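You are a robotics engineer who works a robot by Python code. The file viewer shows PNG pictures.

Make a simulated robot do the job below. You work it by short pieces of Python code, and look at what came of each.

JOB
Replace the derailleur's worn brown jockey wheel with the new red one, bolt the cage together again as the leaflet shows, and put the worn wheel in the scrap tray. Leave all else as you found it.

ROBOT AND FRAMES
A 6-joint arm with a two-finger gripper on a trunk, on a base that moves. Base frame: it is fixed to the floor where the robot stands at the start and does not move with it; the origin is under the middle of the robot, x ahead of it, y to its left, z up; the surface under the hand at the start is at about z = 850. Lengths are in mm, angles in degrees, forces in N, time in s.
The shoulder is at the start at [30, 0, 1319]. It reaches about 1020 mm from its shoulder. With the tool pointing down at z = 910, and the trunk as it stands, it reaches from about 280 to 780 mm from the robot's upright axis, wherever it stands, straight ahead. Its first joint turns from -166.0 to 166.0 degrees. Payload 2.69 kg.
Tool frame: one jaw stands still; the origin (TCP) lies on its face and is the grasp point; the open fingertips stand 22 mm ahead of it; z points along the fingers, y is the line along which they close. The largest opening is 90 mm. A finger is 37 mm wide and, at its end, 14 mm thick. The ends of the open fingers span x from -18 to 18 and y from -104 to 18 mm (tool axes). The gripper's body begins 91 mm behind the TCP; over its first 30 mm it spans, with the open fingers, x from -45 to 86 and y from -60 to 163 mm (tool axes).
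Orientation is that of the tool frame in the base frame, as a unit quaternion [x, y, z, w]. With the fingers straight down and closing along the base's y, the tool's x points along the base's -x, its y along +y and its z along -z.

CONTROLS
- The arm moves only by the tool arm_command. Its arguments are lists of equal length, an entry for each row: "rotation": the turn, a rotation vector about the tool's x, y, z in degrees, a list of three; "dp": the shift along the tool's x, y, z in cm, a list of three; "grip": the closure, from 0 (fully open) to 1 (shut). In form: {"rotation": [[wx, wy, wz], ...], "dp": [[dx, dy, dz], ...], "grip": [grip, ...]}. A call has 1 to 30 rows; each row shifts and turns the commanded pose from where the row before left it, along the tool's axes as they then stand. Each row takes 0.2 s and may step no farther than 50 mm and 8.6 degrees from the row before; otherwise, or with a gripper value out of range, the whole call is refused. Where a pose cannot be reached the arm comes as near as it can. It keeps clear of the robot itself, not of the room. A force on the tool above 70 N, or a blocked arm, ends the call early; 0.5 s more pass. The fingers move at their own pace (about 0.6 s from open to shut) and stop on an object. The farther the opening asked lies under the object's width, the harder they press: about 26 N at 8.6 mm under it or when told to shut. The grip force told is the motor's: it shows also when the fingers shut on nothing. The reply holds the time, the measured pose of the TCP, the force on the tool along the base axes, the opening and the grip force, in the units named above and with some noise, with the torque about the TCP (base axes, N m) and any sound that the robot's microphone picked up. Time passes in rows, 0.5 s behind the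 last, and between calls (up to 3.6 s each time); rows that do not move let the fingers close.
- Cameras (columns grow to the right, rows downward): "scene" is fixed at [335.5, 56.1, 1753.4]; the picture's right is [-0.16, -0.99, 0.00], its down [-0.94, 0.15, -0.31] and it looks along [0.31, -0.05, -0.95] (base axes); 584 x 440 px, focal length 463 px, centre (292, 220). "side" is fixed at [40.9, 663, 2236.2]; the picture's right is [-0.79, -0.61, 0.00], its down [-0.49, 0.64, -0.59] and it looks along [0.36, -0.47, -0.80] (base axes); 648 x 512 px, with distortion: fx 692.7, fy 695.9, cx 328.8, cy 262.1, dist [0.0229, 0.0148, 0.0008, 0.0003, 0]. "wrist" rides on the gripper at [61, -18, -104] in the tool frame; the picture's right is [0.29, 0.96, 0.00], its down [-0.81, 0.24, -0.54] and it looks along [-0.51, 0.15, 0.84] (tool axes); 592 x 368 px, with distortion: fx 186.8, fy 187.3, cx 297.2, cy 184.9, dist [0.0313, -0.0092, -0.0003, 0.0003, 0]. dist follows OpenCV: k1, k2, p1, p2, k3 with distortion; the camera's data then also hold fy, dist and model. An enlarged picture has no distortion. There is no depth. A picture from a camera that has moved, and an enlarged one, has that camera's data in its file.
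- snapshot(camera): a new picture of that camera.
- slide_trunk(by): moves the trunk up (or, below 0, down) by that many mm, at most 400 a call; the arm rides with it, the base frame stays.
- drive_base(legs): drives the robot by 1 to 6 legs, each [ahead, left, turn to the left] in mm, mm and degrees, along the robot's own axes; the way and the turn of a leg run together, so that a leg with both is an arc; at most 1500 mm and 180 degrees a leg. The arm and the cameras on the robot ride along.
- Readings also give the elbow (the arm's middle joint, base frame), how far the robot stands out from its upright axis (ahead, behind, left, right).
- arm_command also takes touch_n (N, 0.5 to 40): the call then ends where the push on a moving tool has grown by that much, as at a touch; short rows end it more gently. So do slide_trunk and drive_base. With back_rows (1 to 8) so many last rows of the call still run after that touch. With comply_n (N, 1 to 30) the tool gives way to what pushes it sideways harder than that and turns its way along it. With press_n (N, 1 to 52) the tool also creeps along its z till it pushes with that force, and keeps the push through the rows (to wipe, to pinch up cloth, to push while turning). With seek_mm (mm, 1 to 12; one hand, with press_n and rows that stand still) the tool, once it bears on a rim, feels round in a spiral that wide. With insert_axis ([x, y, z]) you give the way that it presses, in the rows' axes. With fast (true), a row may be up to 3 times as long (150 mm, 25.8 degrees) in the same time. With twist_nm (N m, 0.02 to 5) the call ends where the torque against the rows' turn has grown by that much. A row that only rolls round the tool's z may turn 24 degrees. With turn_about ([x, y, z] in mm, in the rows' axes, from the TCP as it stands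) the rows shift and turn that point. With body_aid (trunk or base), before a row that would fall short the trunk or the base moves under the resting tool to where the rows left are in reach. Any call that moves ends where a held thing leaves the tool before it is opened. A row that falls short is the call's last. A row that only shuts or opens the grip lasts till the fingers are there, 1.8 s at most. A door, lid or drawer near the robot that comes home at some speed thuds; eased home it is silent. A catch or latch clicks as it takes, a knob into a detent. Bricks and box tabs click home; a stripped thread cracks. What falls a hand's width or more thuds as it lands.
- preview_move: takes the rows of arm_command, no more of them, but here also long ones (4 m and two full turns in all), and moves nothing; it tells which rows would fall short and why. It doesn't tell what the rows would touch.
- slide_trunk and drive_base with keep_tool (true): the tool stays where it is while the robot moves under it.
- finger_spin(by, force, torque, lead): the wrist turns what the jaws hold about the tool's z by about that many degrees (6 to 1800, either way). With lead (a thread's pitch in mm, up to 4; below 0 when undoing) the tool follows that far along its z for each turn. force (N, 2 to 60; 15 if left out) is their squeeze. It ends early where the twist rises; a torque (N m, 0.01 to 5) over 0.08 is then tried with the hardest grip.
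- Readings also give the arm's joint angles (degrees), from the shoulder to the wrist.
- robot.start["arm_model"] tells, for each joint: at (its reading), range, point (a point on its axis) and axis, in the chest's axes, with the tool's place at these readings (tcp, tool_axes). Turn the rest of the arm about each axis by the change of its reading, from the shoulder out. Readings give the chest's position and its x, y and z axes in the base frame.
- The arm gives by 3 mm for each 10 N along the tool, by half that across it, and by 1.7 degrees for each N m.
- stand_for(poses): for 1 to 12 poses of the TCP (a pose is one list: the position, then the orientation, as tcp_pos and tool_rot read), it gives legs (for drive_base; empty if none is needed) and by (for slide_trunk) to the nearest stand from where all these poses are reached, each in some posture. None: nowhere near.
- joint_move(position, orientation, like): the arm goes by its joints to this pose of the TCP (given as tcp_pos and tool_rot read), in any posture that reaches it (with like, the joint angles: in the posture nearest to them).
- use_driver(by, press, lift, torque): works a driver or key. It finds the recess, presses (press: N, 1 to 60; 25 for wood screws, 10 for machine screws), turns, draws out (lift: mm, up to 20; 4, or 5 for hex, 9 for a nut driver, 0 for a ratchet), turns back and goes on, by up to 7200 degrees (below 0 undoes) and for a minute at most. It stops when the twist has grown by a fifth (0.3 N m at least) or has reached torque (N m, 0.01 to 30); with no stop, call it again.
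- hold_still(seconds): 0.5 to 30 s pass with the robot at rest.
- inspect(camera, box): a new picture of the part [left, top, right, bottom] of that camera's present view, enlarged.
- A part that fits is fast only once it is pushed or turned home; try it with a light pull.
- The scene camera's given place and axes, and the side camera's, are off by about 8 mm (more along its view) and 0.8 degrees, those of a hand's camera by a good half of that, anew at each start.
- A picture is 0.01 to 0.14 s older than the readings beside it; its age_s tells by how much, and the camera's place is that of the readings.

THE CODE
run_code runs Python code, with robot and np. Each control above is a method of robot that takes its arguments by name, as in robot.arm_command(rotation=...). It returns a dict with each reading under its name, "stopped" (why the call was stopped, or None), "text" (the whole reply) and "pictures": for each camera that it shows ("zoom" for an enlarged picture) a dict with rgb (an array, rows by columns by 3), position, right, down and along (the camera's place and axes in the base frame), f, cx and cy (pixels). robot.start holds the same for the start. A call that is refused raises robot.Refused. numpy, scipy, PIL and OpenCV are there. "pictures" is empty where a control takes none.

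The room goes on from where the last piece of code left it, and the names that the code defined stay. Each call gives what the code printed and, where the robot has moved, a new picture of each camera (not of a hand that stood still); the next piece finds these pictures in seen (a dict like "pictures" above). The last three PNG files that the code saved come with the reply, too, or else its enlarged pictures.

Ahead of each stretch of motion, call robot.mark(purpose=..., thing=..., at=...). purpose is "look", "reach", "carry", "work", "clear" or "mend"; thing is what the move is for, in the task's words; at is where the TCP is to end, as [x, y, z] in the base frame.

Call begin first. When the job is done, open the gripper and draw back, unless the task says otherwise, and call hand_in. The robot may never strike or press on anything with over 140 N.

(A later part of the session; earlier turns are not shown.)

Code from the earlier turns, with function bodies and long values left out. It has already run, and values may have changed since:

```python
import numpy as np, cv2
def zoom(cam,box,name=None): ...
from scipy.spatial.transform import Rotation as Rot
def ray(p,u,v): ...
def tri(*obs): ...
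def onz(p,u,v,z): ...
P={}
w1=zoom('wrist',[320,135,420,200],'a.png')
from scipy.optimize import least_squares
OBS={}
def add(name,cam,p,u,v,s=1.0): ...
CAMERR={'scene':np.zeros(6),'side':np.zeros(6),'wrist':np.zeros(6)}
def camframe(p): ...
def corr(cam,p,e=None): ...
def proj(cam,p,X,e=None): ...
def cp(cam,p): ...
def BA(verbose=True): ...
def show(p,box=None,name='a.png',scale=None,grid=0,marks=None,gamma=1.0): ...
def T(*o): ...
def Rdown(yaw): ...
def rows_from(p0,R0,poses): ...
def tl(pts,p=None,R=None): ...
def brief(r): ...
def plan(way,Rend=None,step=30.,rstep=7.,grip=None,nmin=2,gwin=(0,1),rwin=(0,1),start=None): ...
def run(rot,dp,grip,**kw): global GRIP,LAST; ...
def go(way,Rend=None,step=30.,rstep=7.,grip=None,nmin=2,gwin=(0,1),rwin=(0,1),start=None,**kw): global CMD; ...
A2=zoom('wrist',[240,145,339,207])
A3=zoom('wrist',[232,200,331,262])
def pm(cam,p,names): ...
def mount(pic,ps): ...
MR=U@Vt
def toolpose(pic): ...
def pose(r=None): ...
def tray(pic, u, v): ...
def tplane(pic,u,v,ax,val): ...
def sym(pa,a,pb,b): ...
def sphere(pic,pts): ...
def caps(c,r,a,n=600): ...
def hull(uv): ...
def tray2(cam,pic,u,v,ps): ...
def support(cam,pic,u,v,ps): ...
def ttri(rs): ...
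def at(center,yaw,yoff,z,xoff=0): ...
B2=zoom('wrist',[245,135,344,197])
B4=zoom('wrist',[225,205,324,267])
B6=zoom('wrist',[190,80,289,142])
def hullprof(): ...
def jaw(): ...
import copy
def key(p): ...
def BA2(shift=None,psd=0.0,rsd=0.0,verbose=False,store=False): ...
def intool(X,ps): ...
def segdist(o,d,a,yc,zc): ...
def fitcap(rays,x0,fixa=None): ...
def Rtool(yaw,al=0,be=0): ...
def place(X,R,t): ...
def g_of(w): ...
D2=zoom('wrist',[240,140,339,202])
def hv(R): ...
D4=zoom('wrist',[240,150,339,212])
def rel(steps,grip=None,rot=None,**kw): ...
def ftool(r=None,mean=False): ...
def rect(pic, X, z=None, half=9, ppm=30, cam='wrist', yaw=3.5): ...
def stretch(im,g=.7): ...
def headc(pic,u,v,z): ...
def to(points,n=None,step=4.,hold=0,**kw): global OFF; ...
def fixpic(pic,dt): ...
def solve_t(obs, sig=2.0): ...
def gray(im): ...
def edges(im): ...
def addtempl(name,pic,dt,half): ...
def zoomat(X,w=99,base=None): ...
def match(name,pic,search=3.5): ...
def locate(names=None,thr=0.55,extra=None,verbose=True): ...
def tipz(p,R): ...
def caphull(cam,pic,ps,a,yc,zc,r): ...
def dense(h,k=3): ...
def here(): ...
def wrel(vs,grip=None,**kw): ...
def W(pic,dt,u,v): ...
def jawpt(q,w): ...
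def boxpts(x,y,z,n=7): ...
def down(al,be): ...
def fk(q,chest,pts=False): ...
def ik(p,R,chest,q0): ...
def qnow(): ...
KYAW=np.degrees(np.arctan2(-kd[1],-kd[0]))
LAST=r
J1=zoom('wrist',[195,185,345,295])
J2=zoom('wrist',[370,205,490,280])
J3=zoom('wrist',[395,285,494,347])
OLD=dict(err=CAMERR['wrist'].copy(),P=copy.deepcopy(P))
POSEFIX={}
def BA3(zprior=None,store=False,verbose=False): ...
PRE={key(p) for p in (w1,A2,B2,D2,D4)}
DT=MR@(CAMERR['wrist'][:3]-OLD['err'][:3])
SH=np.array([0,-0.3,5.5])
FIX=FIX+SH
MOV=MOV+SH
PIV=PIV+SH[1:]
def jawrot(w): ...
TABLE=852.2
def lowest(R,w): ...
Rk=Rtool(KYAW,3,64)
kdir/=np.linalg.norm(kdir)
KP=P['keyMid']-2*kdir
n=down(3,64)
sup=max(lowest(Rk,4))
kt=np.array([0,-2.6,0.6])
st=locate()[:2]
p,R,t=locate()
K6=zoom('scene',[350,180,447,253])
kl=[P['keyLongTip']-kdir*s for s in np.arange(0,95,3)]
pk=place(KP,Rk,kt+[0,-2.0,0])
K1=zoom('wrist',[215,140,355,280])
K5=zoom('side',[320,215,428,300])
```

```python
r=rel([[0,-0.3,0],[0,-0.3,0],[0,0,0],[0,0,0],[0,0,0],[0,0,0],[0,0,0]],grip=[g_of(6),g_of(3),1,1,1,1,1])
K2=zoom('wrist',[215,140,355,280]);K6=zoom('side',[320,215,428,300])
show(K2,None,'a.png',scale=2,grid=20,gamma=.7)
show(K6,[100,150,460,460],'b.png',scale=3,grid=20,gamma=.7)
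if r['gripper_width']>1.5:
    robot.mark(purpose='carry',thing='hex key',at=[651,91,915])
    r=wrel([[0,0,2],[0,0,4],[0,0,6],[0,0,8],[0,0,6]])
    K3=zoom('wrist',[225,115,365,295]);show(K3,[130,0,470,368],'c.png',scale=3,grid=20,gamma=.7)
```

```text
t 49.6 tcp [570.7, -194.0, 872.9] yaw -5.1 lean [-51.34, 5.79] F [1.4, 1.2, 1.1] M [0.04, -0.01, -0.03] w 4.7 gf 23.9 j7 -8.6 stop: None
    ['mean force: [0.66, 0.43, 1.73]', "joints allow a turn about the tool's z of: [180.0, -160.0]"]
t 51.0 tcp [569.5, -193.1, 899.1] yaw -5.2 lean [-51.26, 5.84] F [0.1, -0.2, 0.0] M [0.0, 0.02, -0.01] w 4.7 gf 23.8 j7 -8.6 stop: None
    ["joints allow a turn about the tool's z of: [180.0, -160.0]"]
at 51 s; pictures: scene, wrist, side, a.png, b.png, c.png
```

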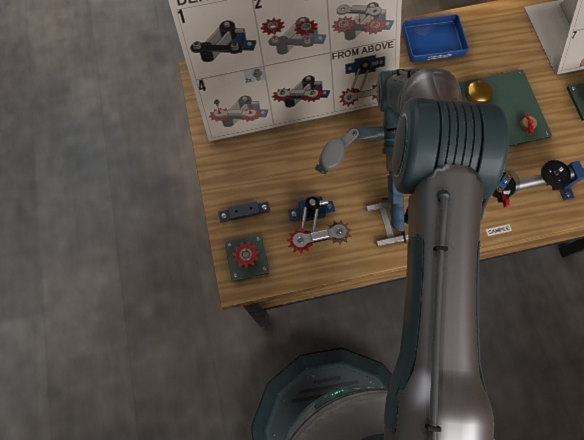

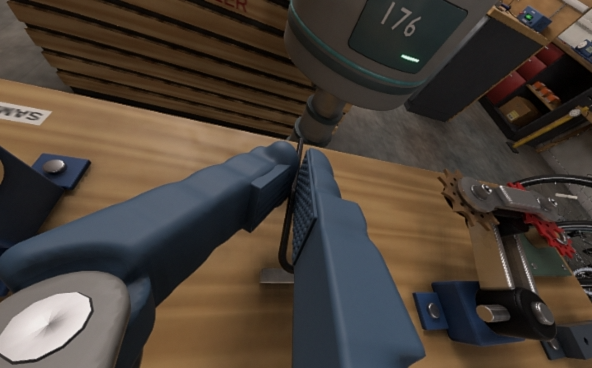

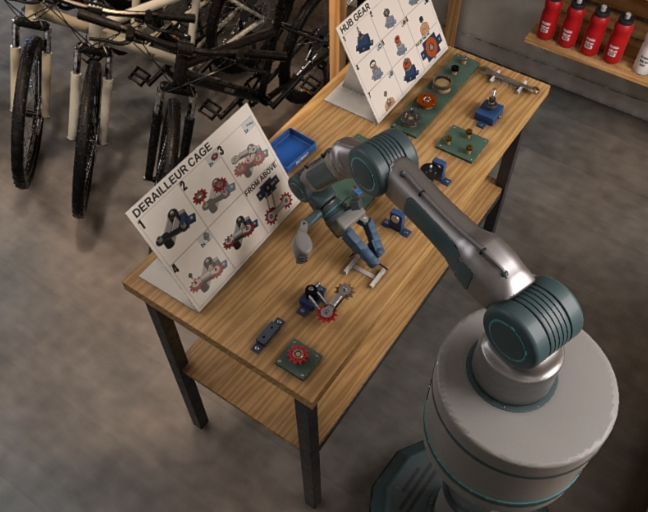

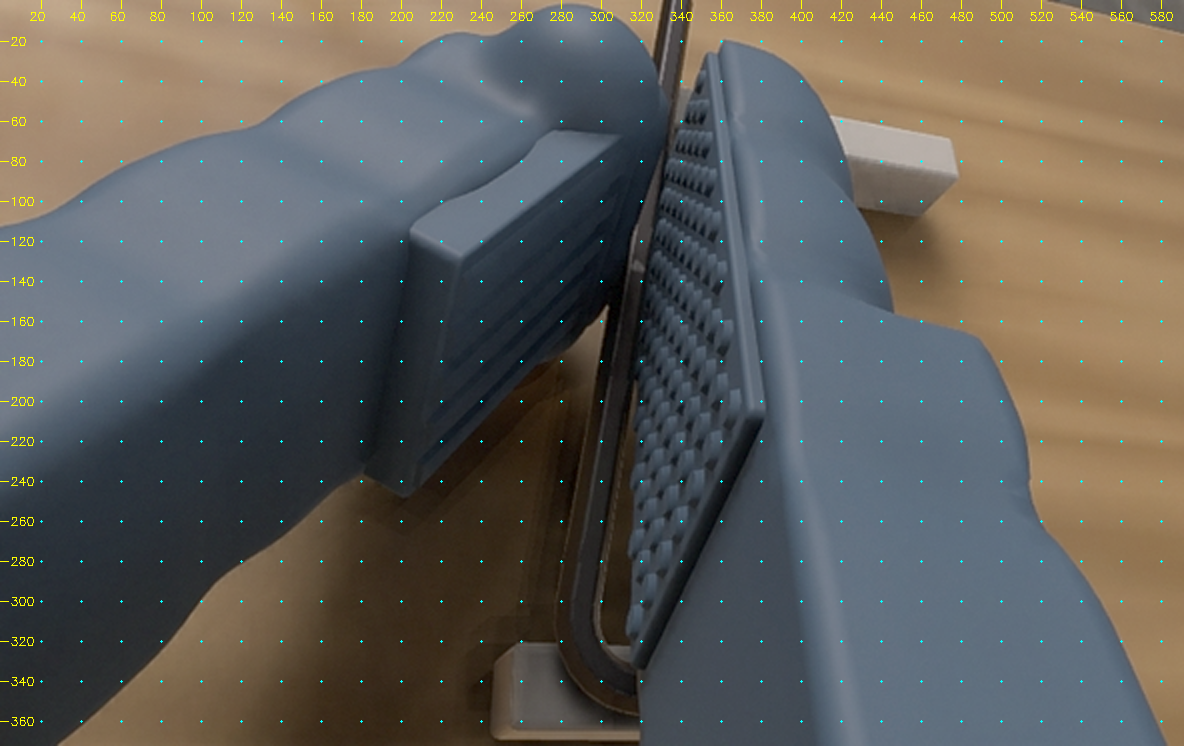

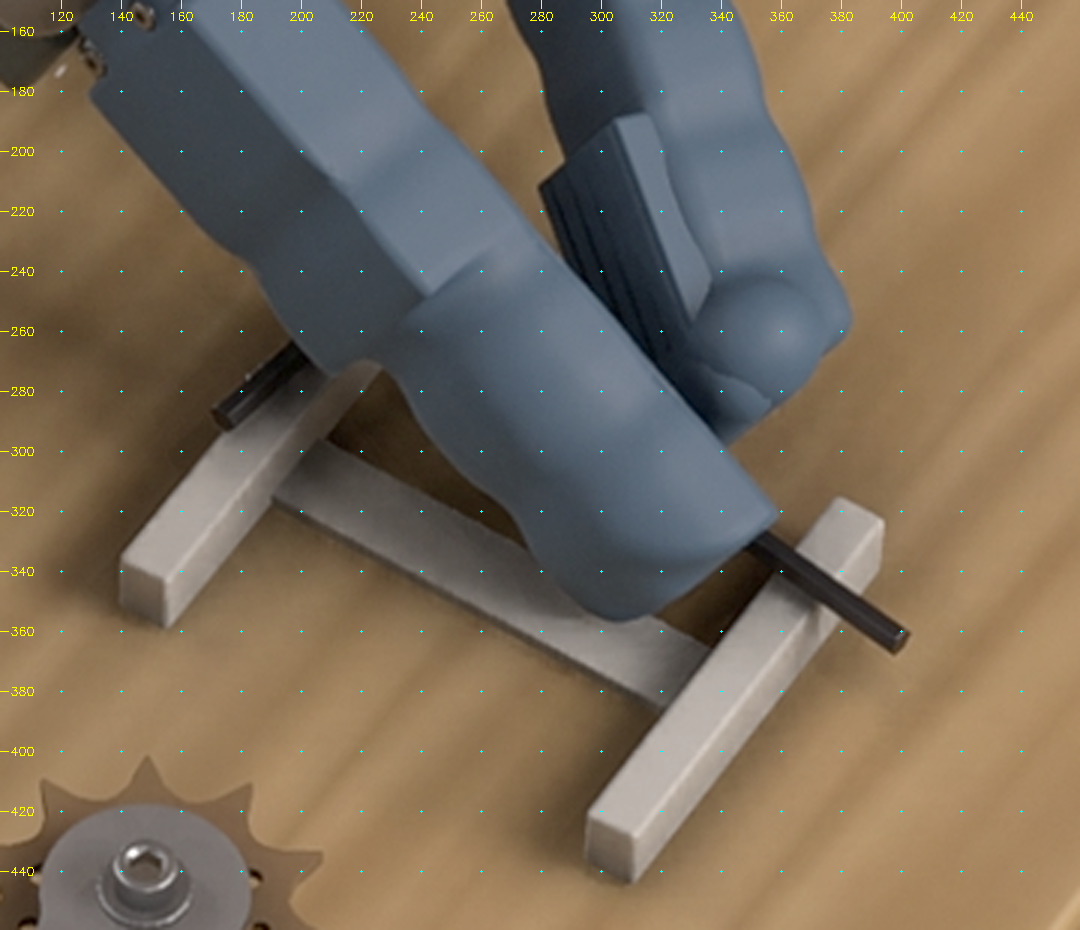

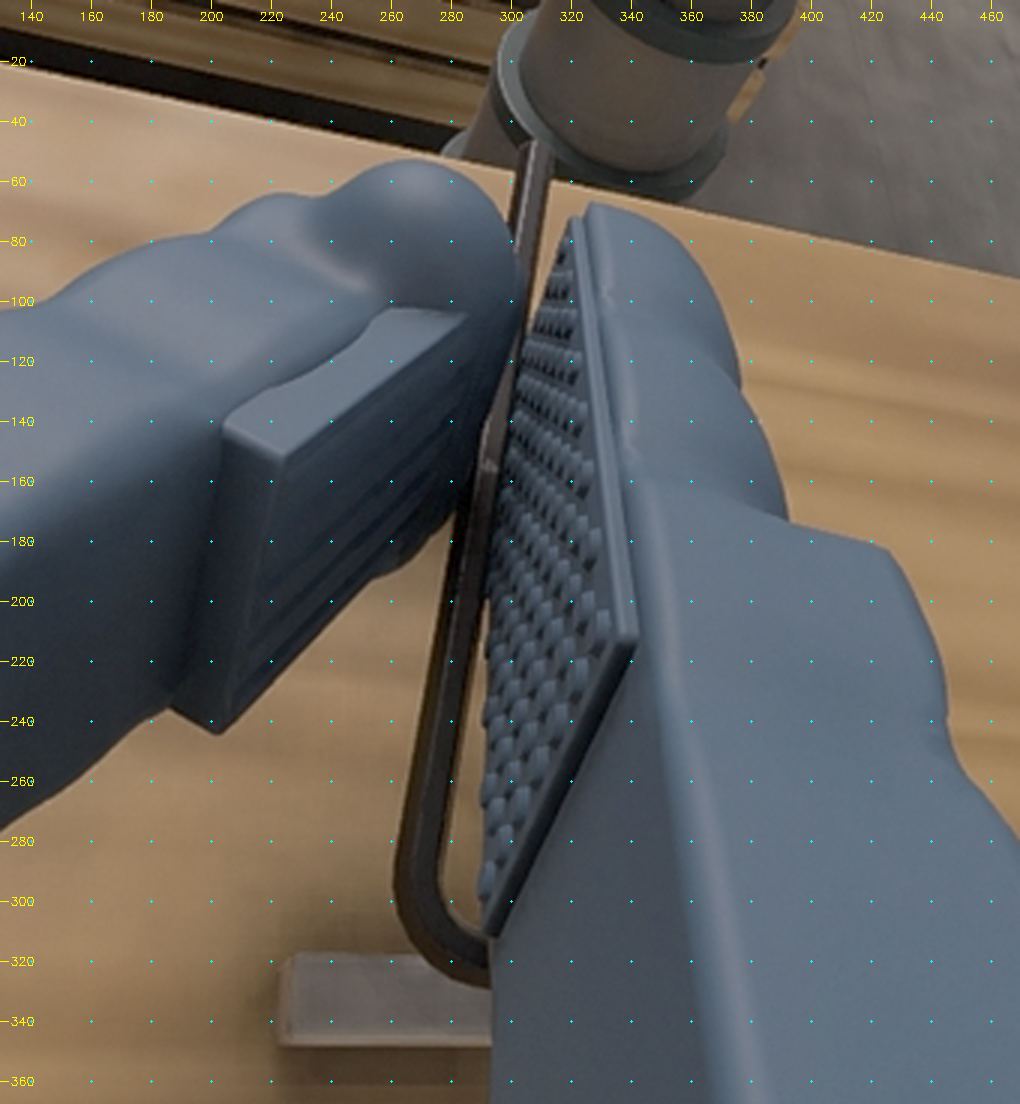

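```python
M1=zoom('wrist',[255,110,354,172]);M2=zoom('wrist',[245,225,344,287]);M5=zoom('side',[325,210,433,295]);M6=zoom('scene',[360,185,457,258])
p,R,t=locate(['pivot','boltL','boltR','hldR','holeB','blueR'],thr=.5)
show(M1,[130,80,430,330],'a.png',scale=3,grid=20,gamma=.7)
show(M5,[130,200,430,440],'b.png',scale=3,grid=20,gamma=.7)
show(M6,[100,60,330,400],'c.png',scale=3,grid=20,gamma=.7)
```

```text
fix [-2.2 -0.5 -1. ] [('pivot', 0.68), ('boltR', 0.68), ('holeB', 0.93)] [1.6 0.9 0.8]
at 51 s; pictures: a.png, b.png, c.png
```

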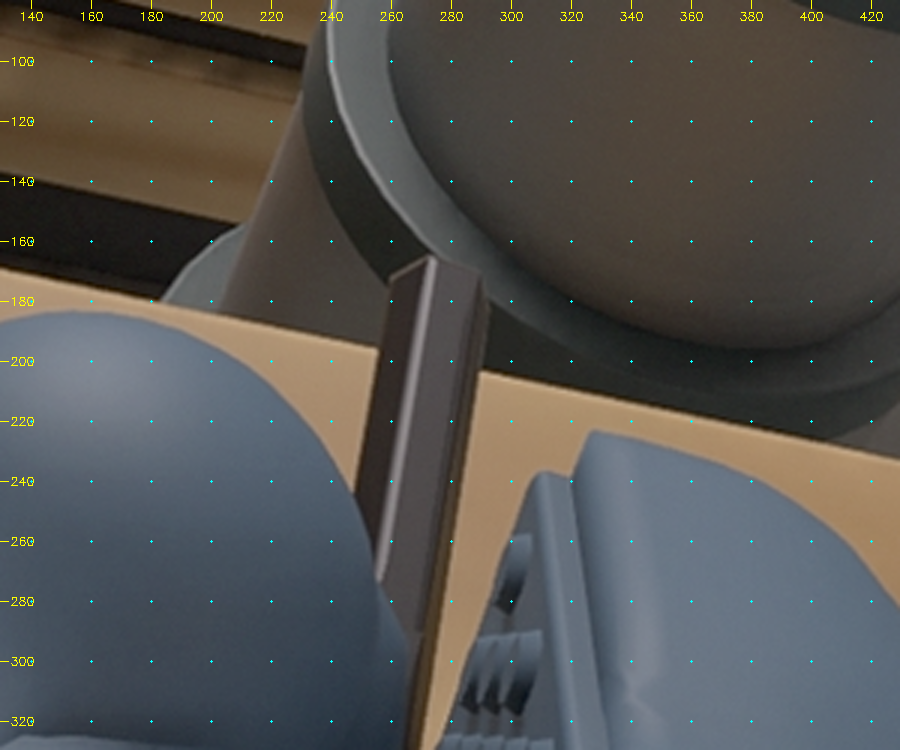

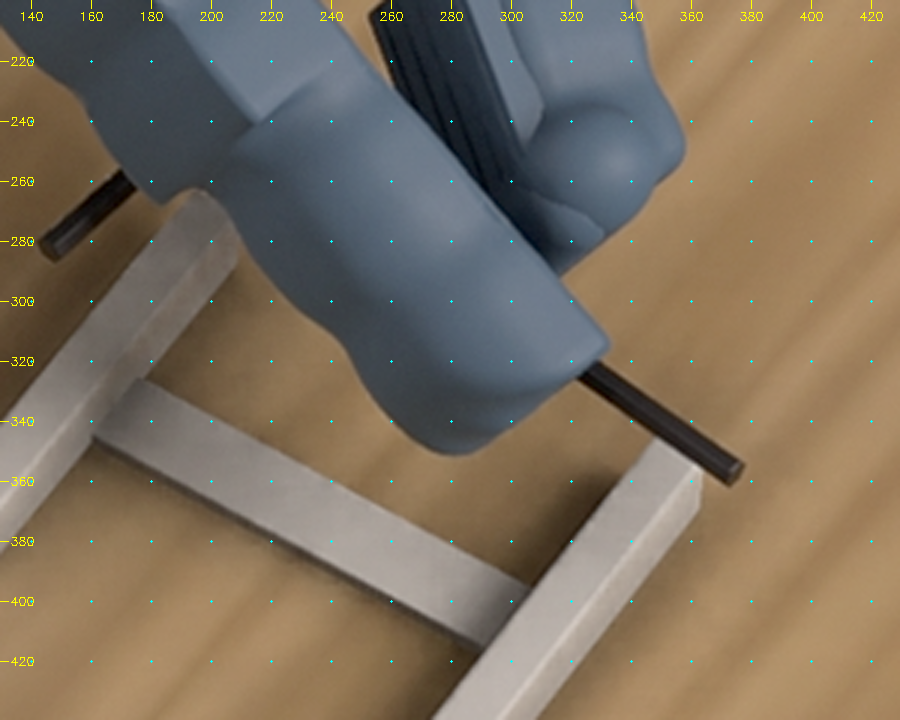

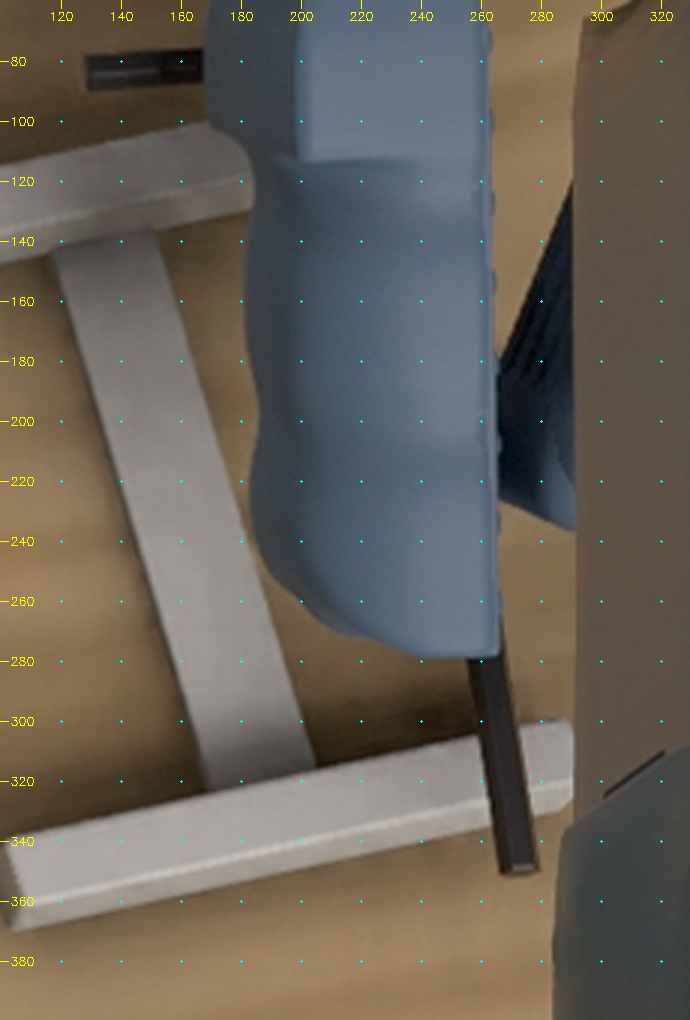

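```python
LT,e1_=tri((cp('wrist',fixpic(M1,t)),276,178),(cp('side',M5),375,357),(cp('scene',M6),272.5,349.5))
ST,e2_=tri((cp('side',M5),146.5,283),(cp('scene',M6),128.5,83.5))
print(LT,e1_,ST,e2_)
# key dimensions from its rest place
KL=float((P['keyLongTip']-P['keyShortTip'])@kdir);KS=float(np.linalg.norm(np.cross(P['keyLongTip']-P['keyShortTip'],kdir)));print('long',KL,'short',KS)
lt=intool(LT,(p,R));stp=intool(ST,(p,R));print('tips in tool',lt,stp)
bend=stp-np.array([0,KS,0]);kd_t=(lt-bend)/np.linalg.norm(lt-bend);print('bend',bend,'dir',np.round(kd_t,3).tolist(),np.degrees(np.arctan2(kd_t[0],kd_t[2])))
bk=np.degrees(np.arctan2(kd_t[0],kd_t[2]))
Rs=Rtool(0,0,-bk);print(Rs.apply(kd_t))
tgt=place(P['holeA']+[0,0,14],Rs,lt)
robot.mark(purpose='carry',thing='hex key',at=[float(v) for v in place(P['holeA']+[0,0,-8],Rs,lt)])
way=[p+[8,5,50],[610,-110,1020],[635,60,1020],[tgt[0],tgt[1]-4,tgt[2]+35],tgt]
rot,dp,g,last=plan(way,Rs,step=30,rstep=7,rwin=(0.08,0.75),start=(p,R))
print(len(rot),robot.preview_move(rotation=rot[:30],dp=dp[:30],grip=g[:30])['text'],tgt)
```

```text
[ 523.7 -190.3  891.4] [0.2, 0.3, 0.3] [ 618.6 -165.2  890.9] [0.1, 0.1]
long 92.25639539824981 short 33.585850350633734
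tips in tool [13.  -1.9 43.7] [-29.   31.5 -38.6]
bend [-29.   -2.1 -38.6] dir [0.454, 0.002, 0.891] 27.024826453914212
[-0.  0. -1.]
26 would fall short: row 18 (row 18: the arm can't take that pose from this posture; short by 15.0 mm and 5.0 degrees; another posture of the arm reaches the last pose; with body_aid the robot looks for a place from which the rows are in reach) [641.2 122.9 925.3]
at 51 s; pictures: scene, wrist, side
```

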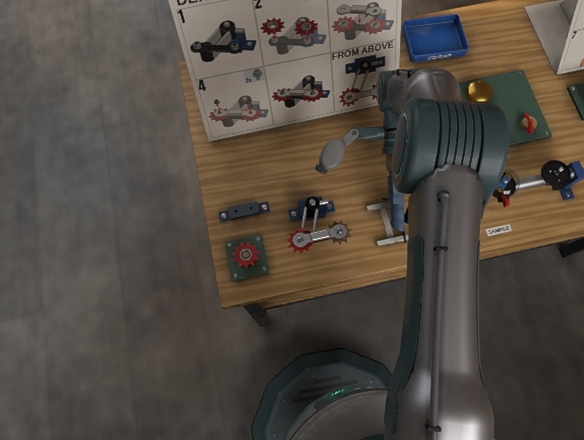

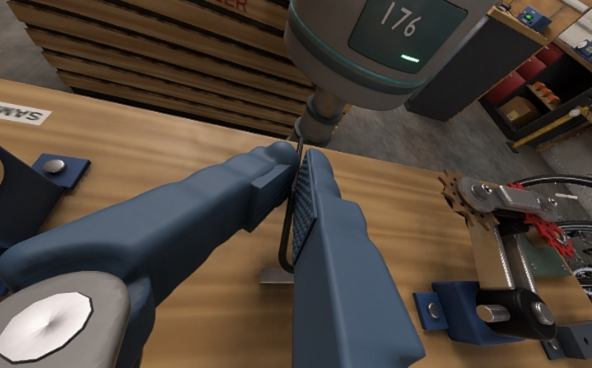

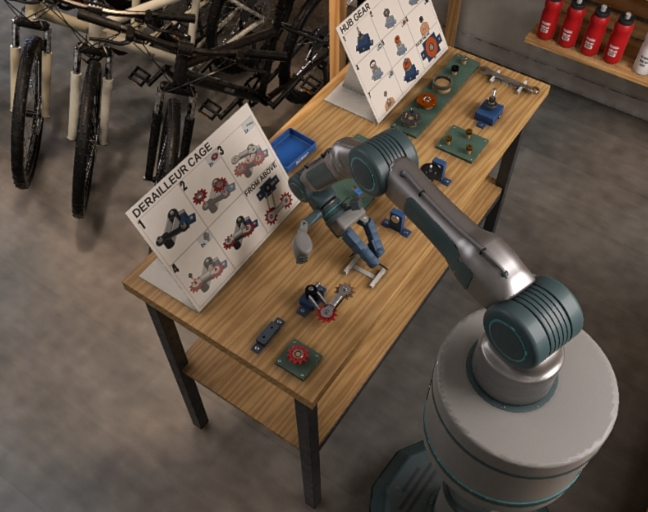

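```python
def simq(p0,R0,rot,dp,q=None):
    q=qnow() if q is None else q;ch=np.array(LAST['chest position']);p,R=p0,R0;Q=[];E=[]
    for a,d in zip(rot,dp):
        p=p+R.apply(np.array(d)*10);R=R*Rot.from_rotvec(np.radians(a));q,e=ik(p,R,ch,q);Q.append(q);E.append(e)
    return np.array(Q),np.array(E)
for yw in (60,90,-60,-90):
    Rs=Rtool(yw,0,-bk);tgt=place(P['holeA']+[0,0,14],Rs,lt)
    way=[p+[8,5,50],[610,-110,1000],[635,50,1000],[tgt[0],tgt[1]-4,tgt[2]+30],tgt]
    rot,dp,g,last=plan(way,Rs,step=30,rstep=7.5,rwin=(0.08,0.85),start=(p,R))
    Q,E=simq(p,R,rot,dp);print(yw,len(rot),'end',Q[-1],'min j6',np.abs(Q[:,4]).min().round(1),'max step',np.abs(np.diff(Q,axis=0)).max(0),E.max().round(1))
```

```text
60 25 end [  -7.7   43.9  120.    92.9   21.2 -142.2] min j6 21.2 max step [ 1.7  3.9  4.  17.3  6.8 19.7] 0.0
90 28 end [  -4.9   47.4  109.7   55.6   33.4 -135.1] min j6 33.4 max step [ 1.6  3.2  3.1  7.9  5.1 11.5] 0.0
-60 24 end [-30.1  48.3 107.1 -50.4  35.9 134.5] min j6 34.8 max step [ 4.4  4.2  4.4  9.5  7.3 16. ] 0.0
-90 28 end [-28.5  53.   95.1 -31.1  50.1 142.5] min j6 47.6 max step [ 3.7  3.4  3.5  5.   5.6 12. ] 0.0
at 51 s; pictures: none, as the robot has not moved
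```

```python
Rs=Rtool(90,0,-bk);tgt=place(P['holeA']+[0,0,12],Rs,lt)
robot.mark(purpose='carry',thing='hex key',at=[float(v) for v in place(P['holeA']+[0,0,-8],Rs,lt)])
way=[p+[8,5,55],[610,-110,1005],[640,50,1005],[tgt[0],tgt[1]-4,tgt[2]+30],tgt]
r=go(way,Rs,step=30,rstep=7.5,rwin=(0.08,0.85),start=(p,R))
p,R,t=locate()
N1=zoom('wrist',[255,110,354,172]);N5=zoom('side',[215,270,323,355])
print('tip',p+R.apply(lt),P['holeA'],np.degrees((Rs.inv()*R).as_rotvec()))
show(N1,None,'a.png',scale=2,grid=20,gamma=.6,marks=[(proj('wrist',fixpic(N1,t),[P['holeA'],P['holeB']]),(255,0,255))])
show(N5,[150,150,450,480],'b.png',scale=3,grid=20,gamma=.6,marks=[(proj('side',N5,[P['holeA'],p+R.apply(lt)]),(255,0,255))])
```

```text
t 53.7 tcp [603.1, -134.9, 999.2] yaw 21.1 lean [-39.19, 0.33] F [0.4, -0.9, -0.7] M [0.03, -0.01, -0.01] w 0.5 gf 4.7 j7 -34.0 stop: stopped in row 12: the held thing left the tool; the commanded pose is now the measured one
    ["joints allow a turn about the tool's z of: [200.0, -130.0]", 'heard: thud', 'stopped in row 12: the held thing left the tool; the commanded pose is now the measured one']
fix [ 0.4 -1.1 -0.5] [('blueR', 0.78)] [0.]
tip [ 564.6 -142.7  976.2] [649.5 121.  866.5] [-24.8  46.4  68. ]
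at 54 s; pictures: scene, wrist, side, a.png, b.png
```

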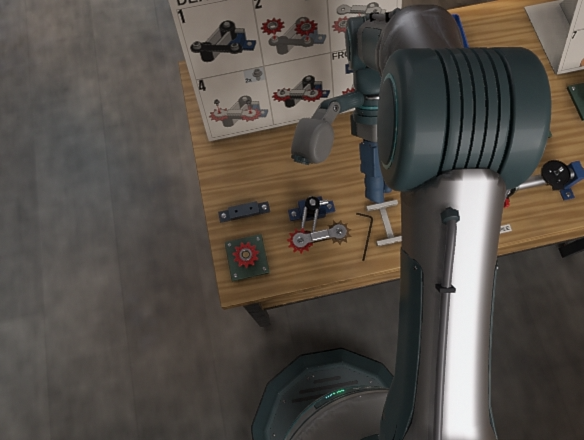

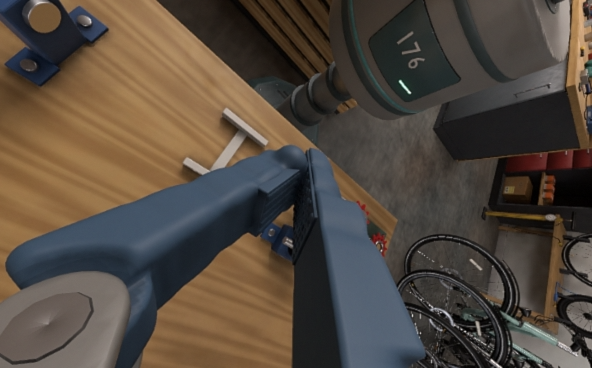

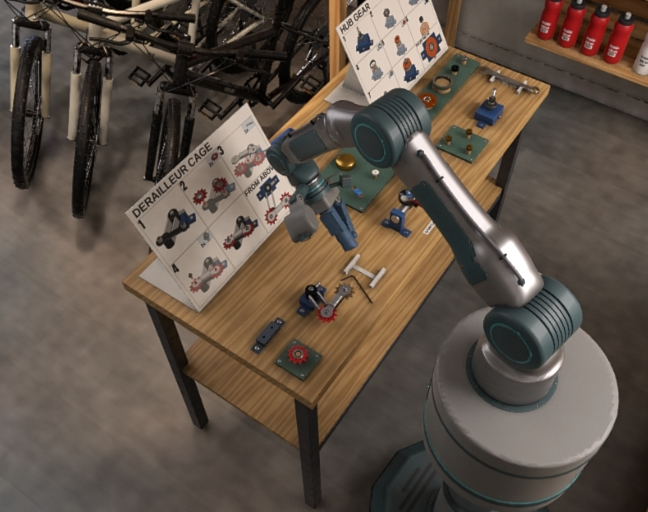

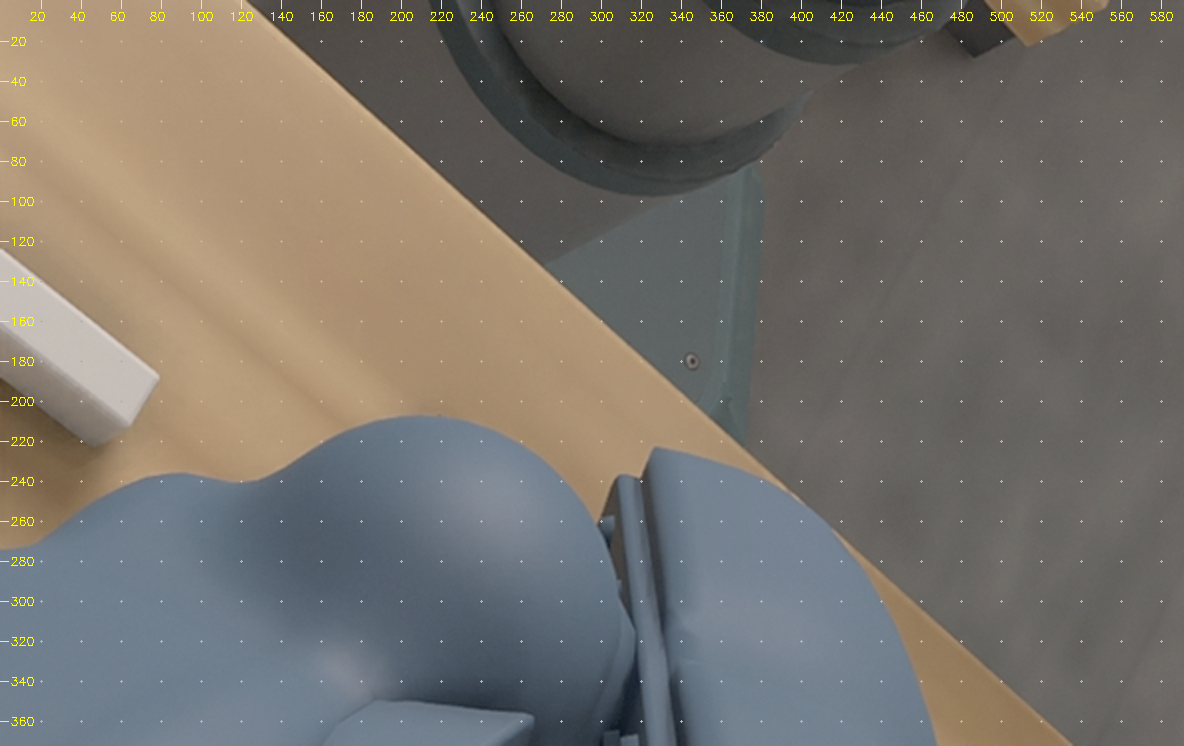

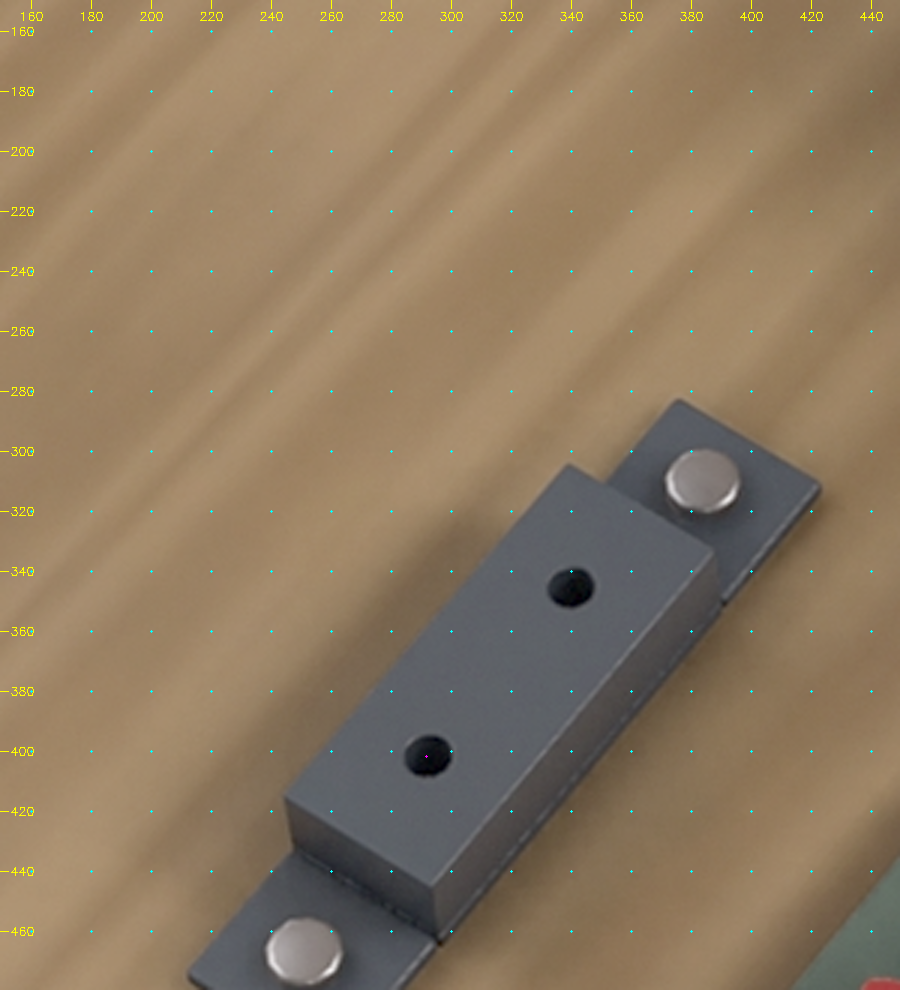

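```python
O5=zoom('side',[305,240,413,325]);O6=zoom('scene',[320,195,417,268])
show(O5,None,'a.png',scale=2,grid=20,gamma=.7);show(O6,None,'b.png',scale=2,grid=20,gamma=.7)
```

```text
at 54 s; pictures: a.png, b.png
```

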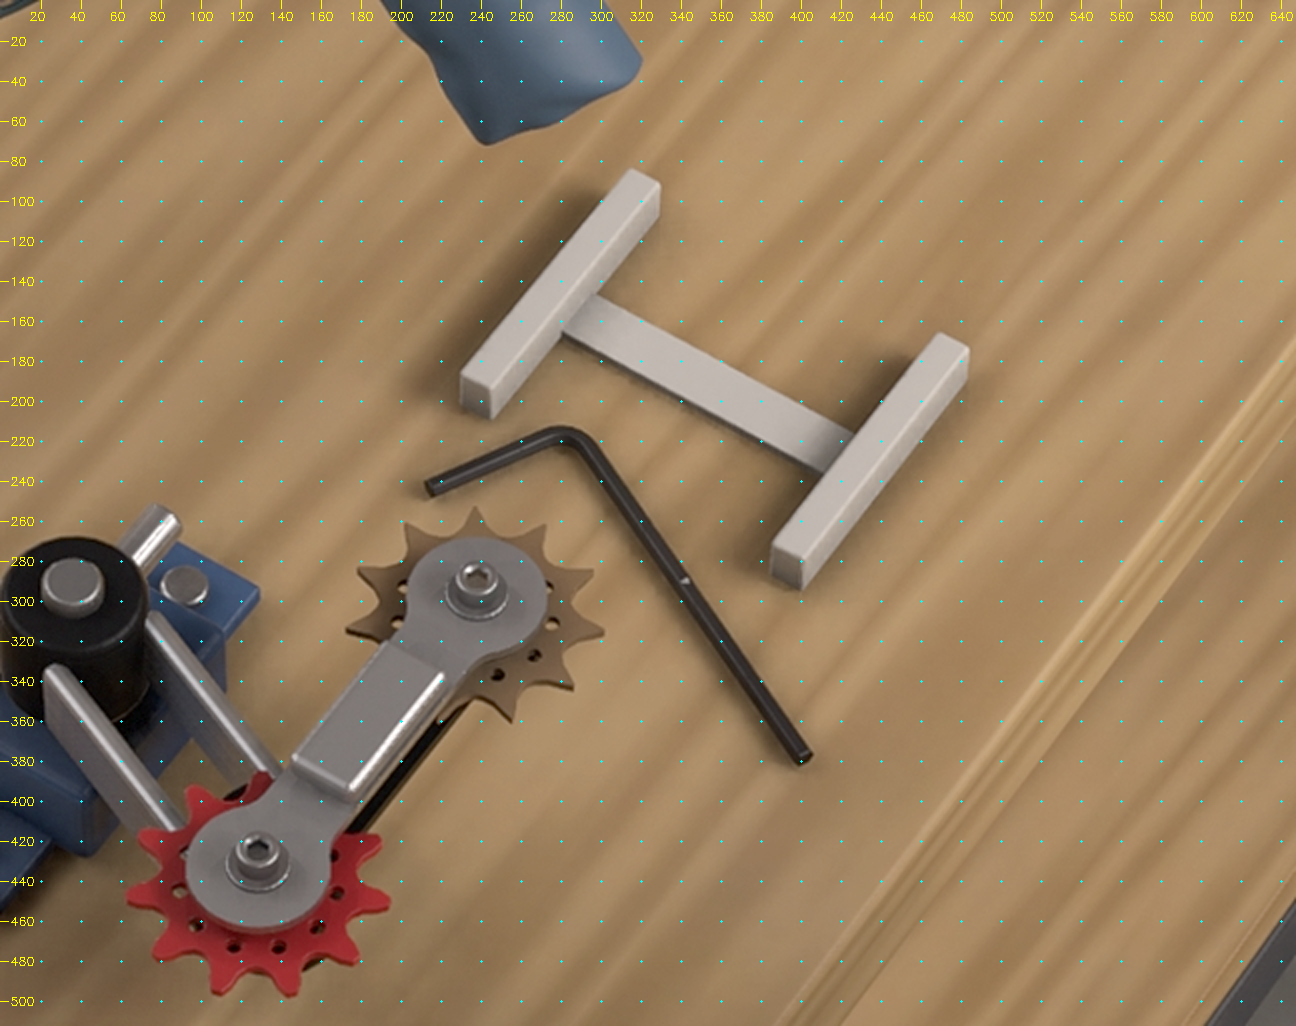

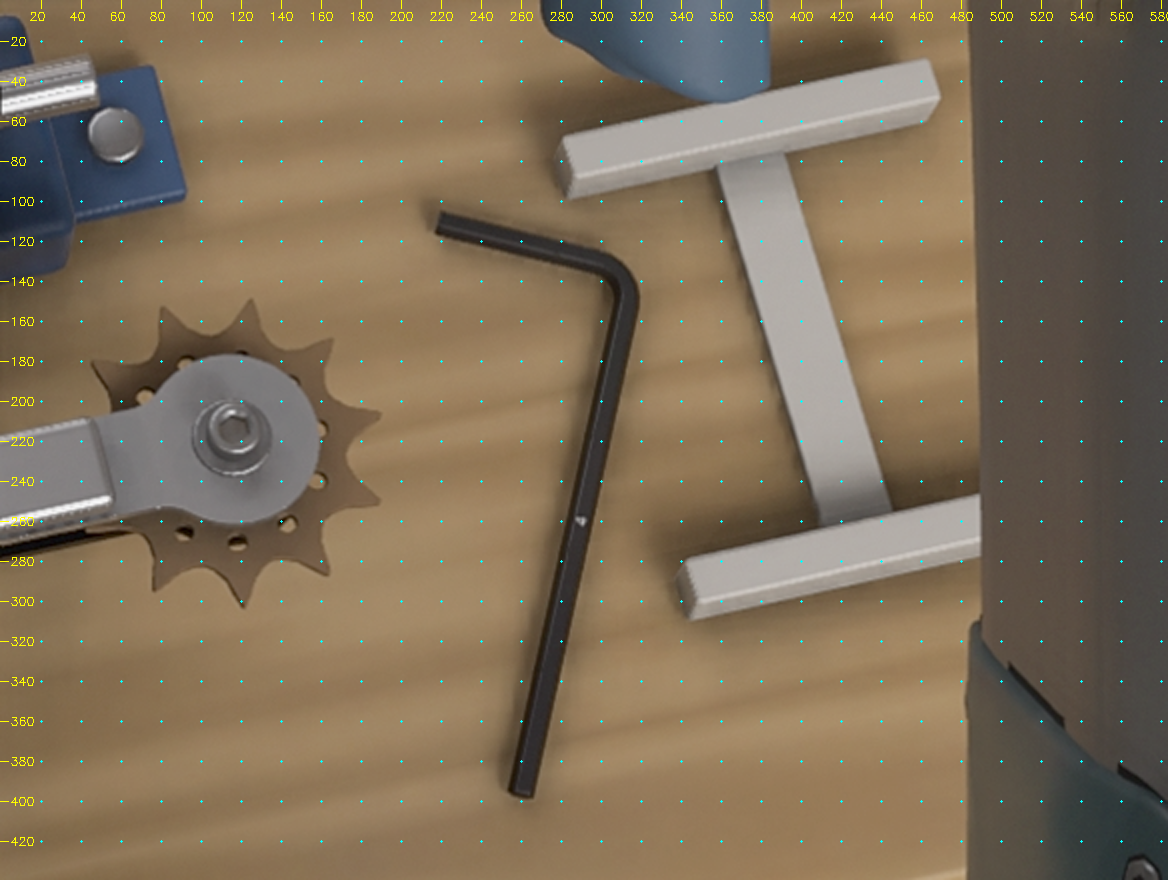

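```python
ZK=TABLE+2.0
def both(a,b,z=None):
    X,e=tri((cp('side',O5),*a),(cp('scene',O6),*b));return X,e
for n_,a,b in (('long',(402.5,378.5),(259.7,397)),('short',(214.5,243.5),(218.7,111)),('label',(342,289.5),(290,260)),('rail1 NL top',(244,194),(285,88)),('rail1 FL top',(230,186),(281.5,68.5)),('rail2 FL top',(385,270.5),(343,280)),('rail2 NL top',(400.5,279),(349,299))):
    print(n_,*both(a,b))
kLT=both((402.5,378.5),(259.7,397))[0];kST=both((214.5,243.5),(218.7,111))[0];kLB=both((342,289.5),(290,260))[0]
ka=(kLT-kLB)*[1,1,0];ka/=np.linalg.norm(ka);ku=np.array([ka[1],-ka[0],0]);print('heading',np.degrees(np.arctan2(ka[1],ka[0])),ku)
kB=kLT+ka*((kST-kLT)@ka);print('bend',kB,(kST-kB)@ku)
for uv in ((500,395),(560,283),(640,185),(430,497)): print('edge (side)',onz(cp('side',O5),*uv,TABLE))
O7=zoom('scene',[320,245,417,318]);show(O7,None,'a.png',scale=2,grid=20,gamma=.7)
O8=zoom('side',[335,280,443,365]);show(O8,None,'b.png',scale=2,grid=20,gamma=.7)
```

```text
long [ 510.  -110.6  855. ] [0.1, 0.1]
short [ 608.6 -117.7  854.6] [0.1, 0.1]
label [ 553.4 -129.8  856.4] [0.2, 0.2]
rail1 NL top [ 610.  -139.4  863.9] [0.1, 0.1]
rail1 FL top [ 617.5 -140.   862.4] [0.2, 0.2]
rail2 FL top [ 542.5 -144.   863.2] [0.4, 0.4]
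rail2 NL top [ 535.7 -144.8  862.3] [0.1, 0.1]
heading 156.09827353359597 [0.4 0.9 0. ]
bend [ 595.  -148.3  855. ] 33.42835461209818
edge (side) [ 475.9 -129.2  852.2]
edge (side) [ 487.2 -188.2  852.2]
edge (side) [ 488.6 -248.6  852.2]
edge (side) [470.6 -73.8 852.2]
at 54 s; pictures: a.png, b.png
```

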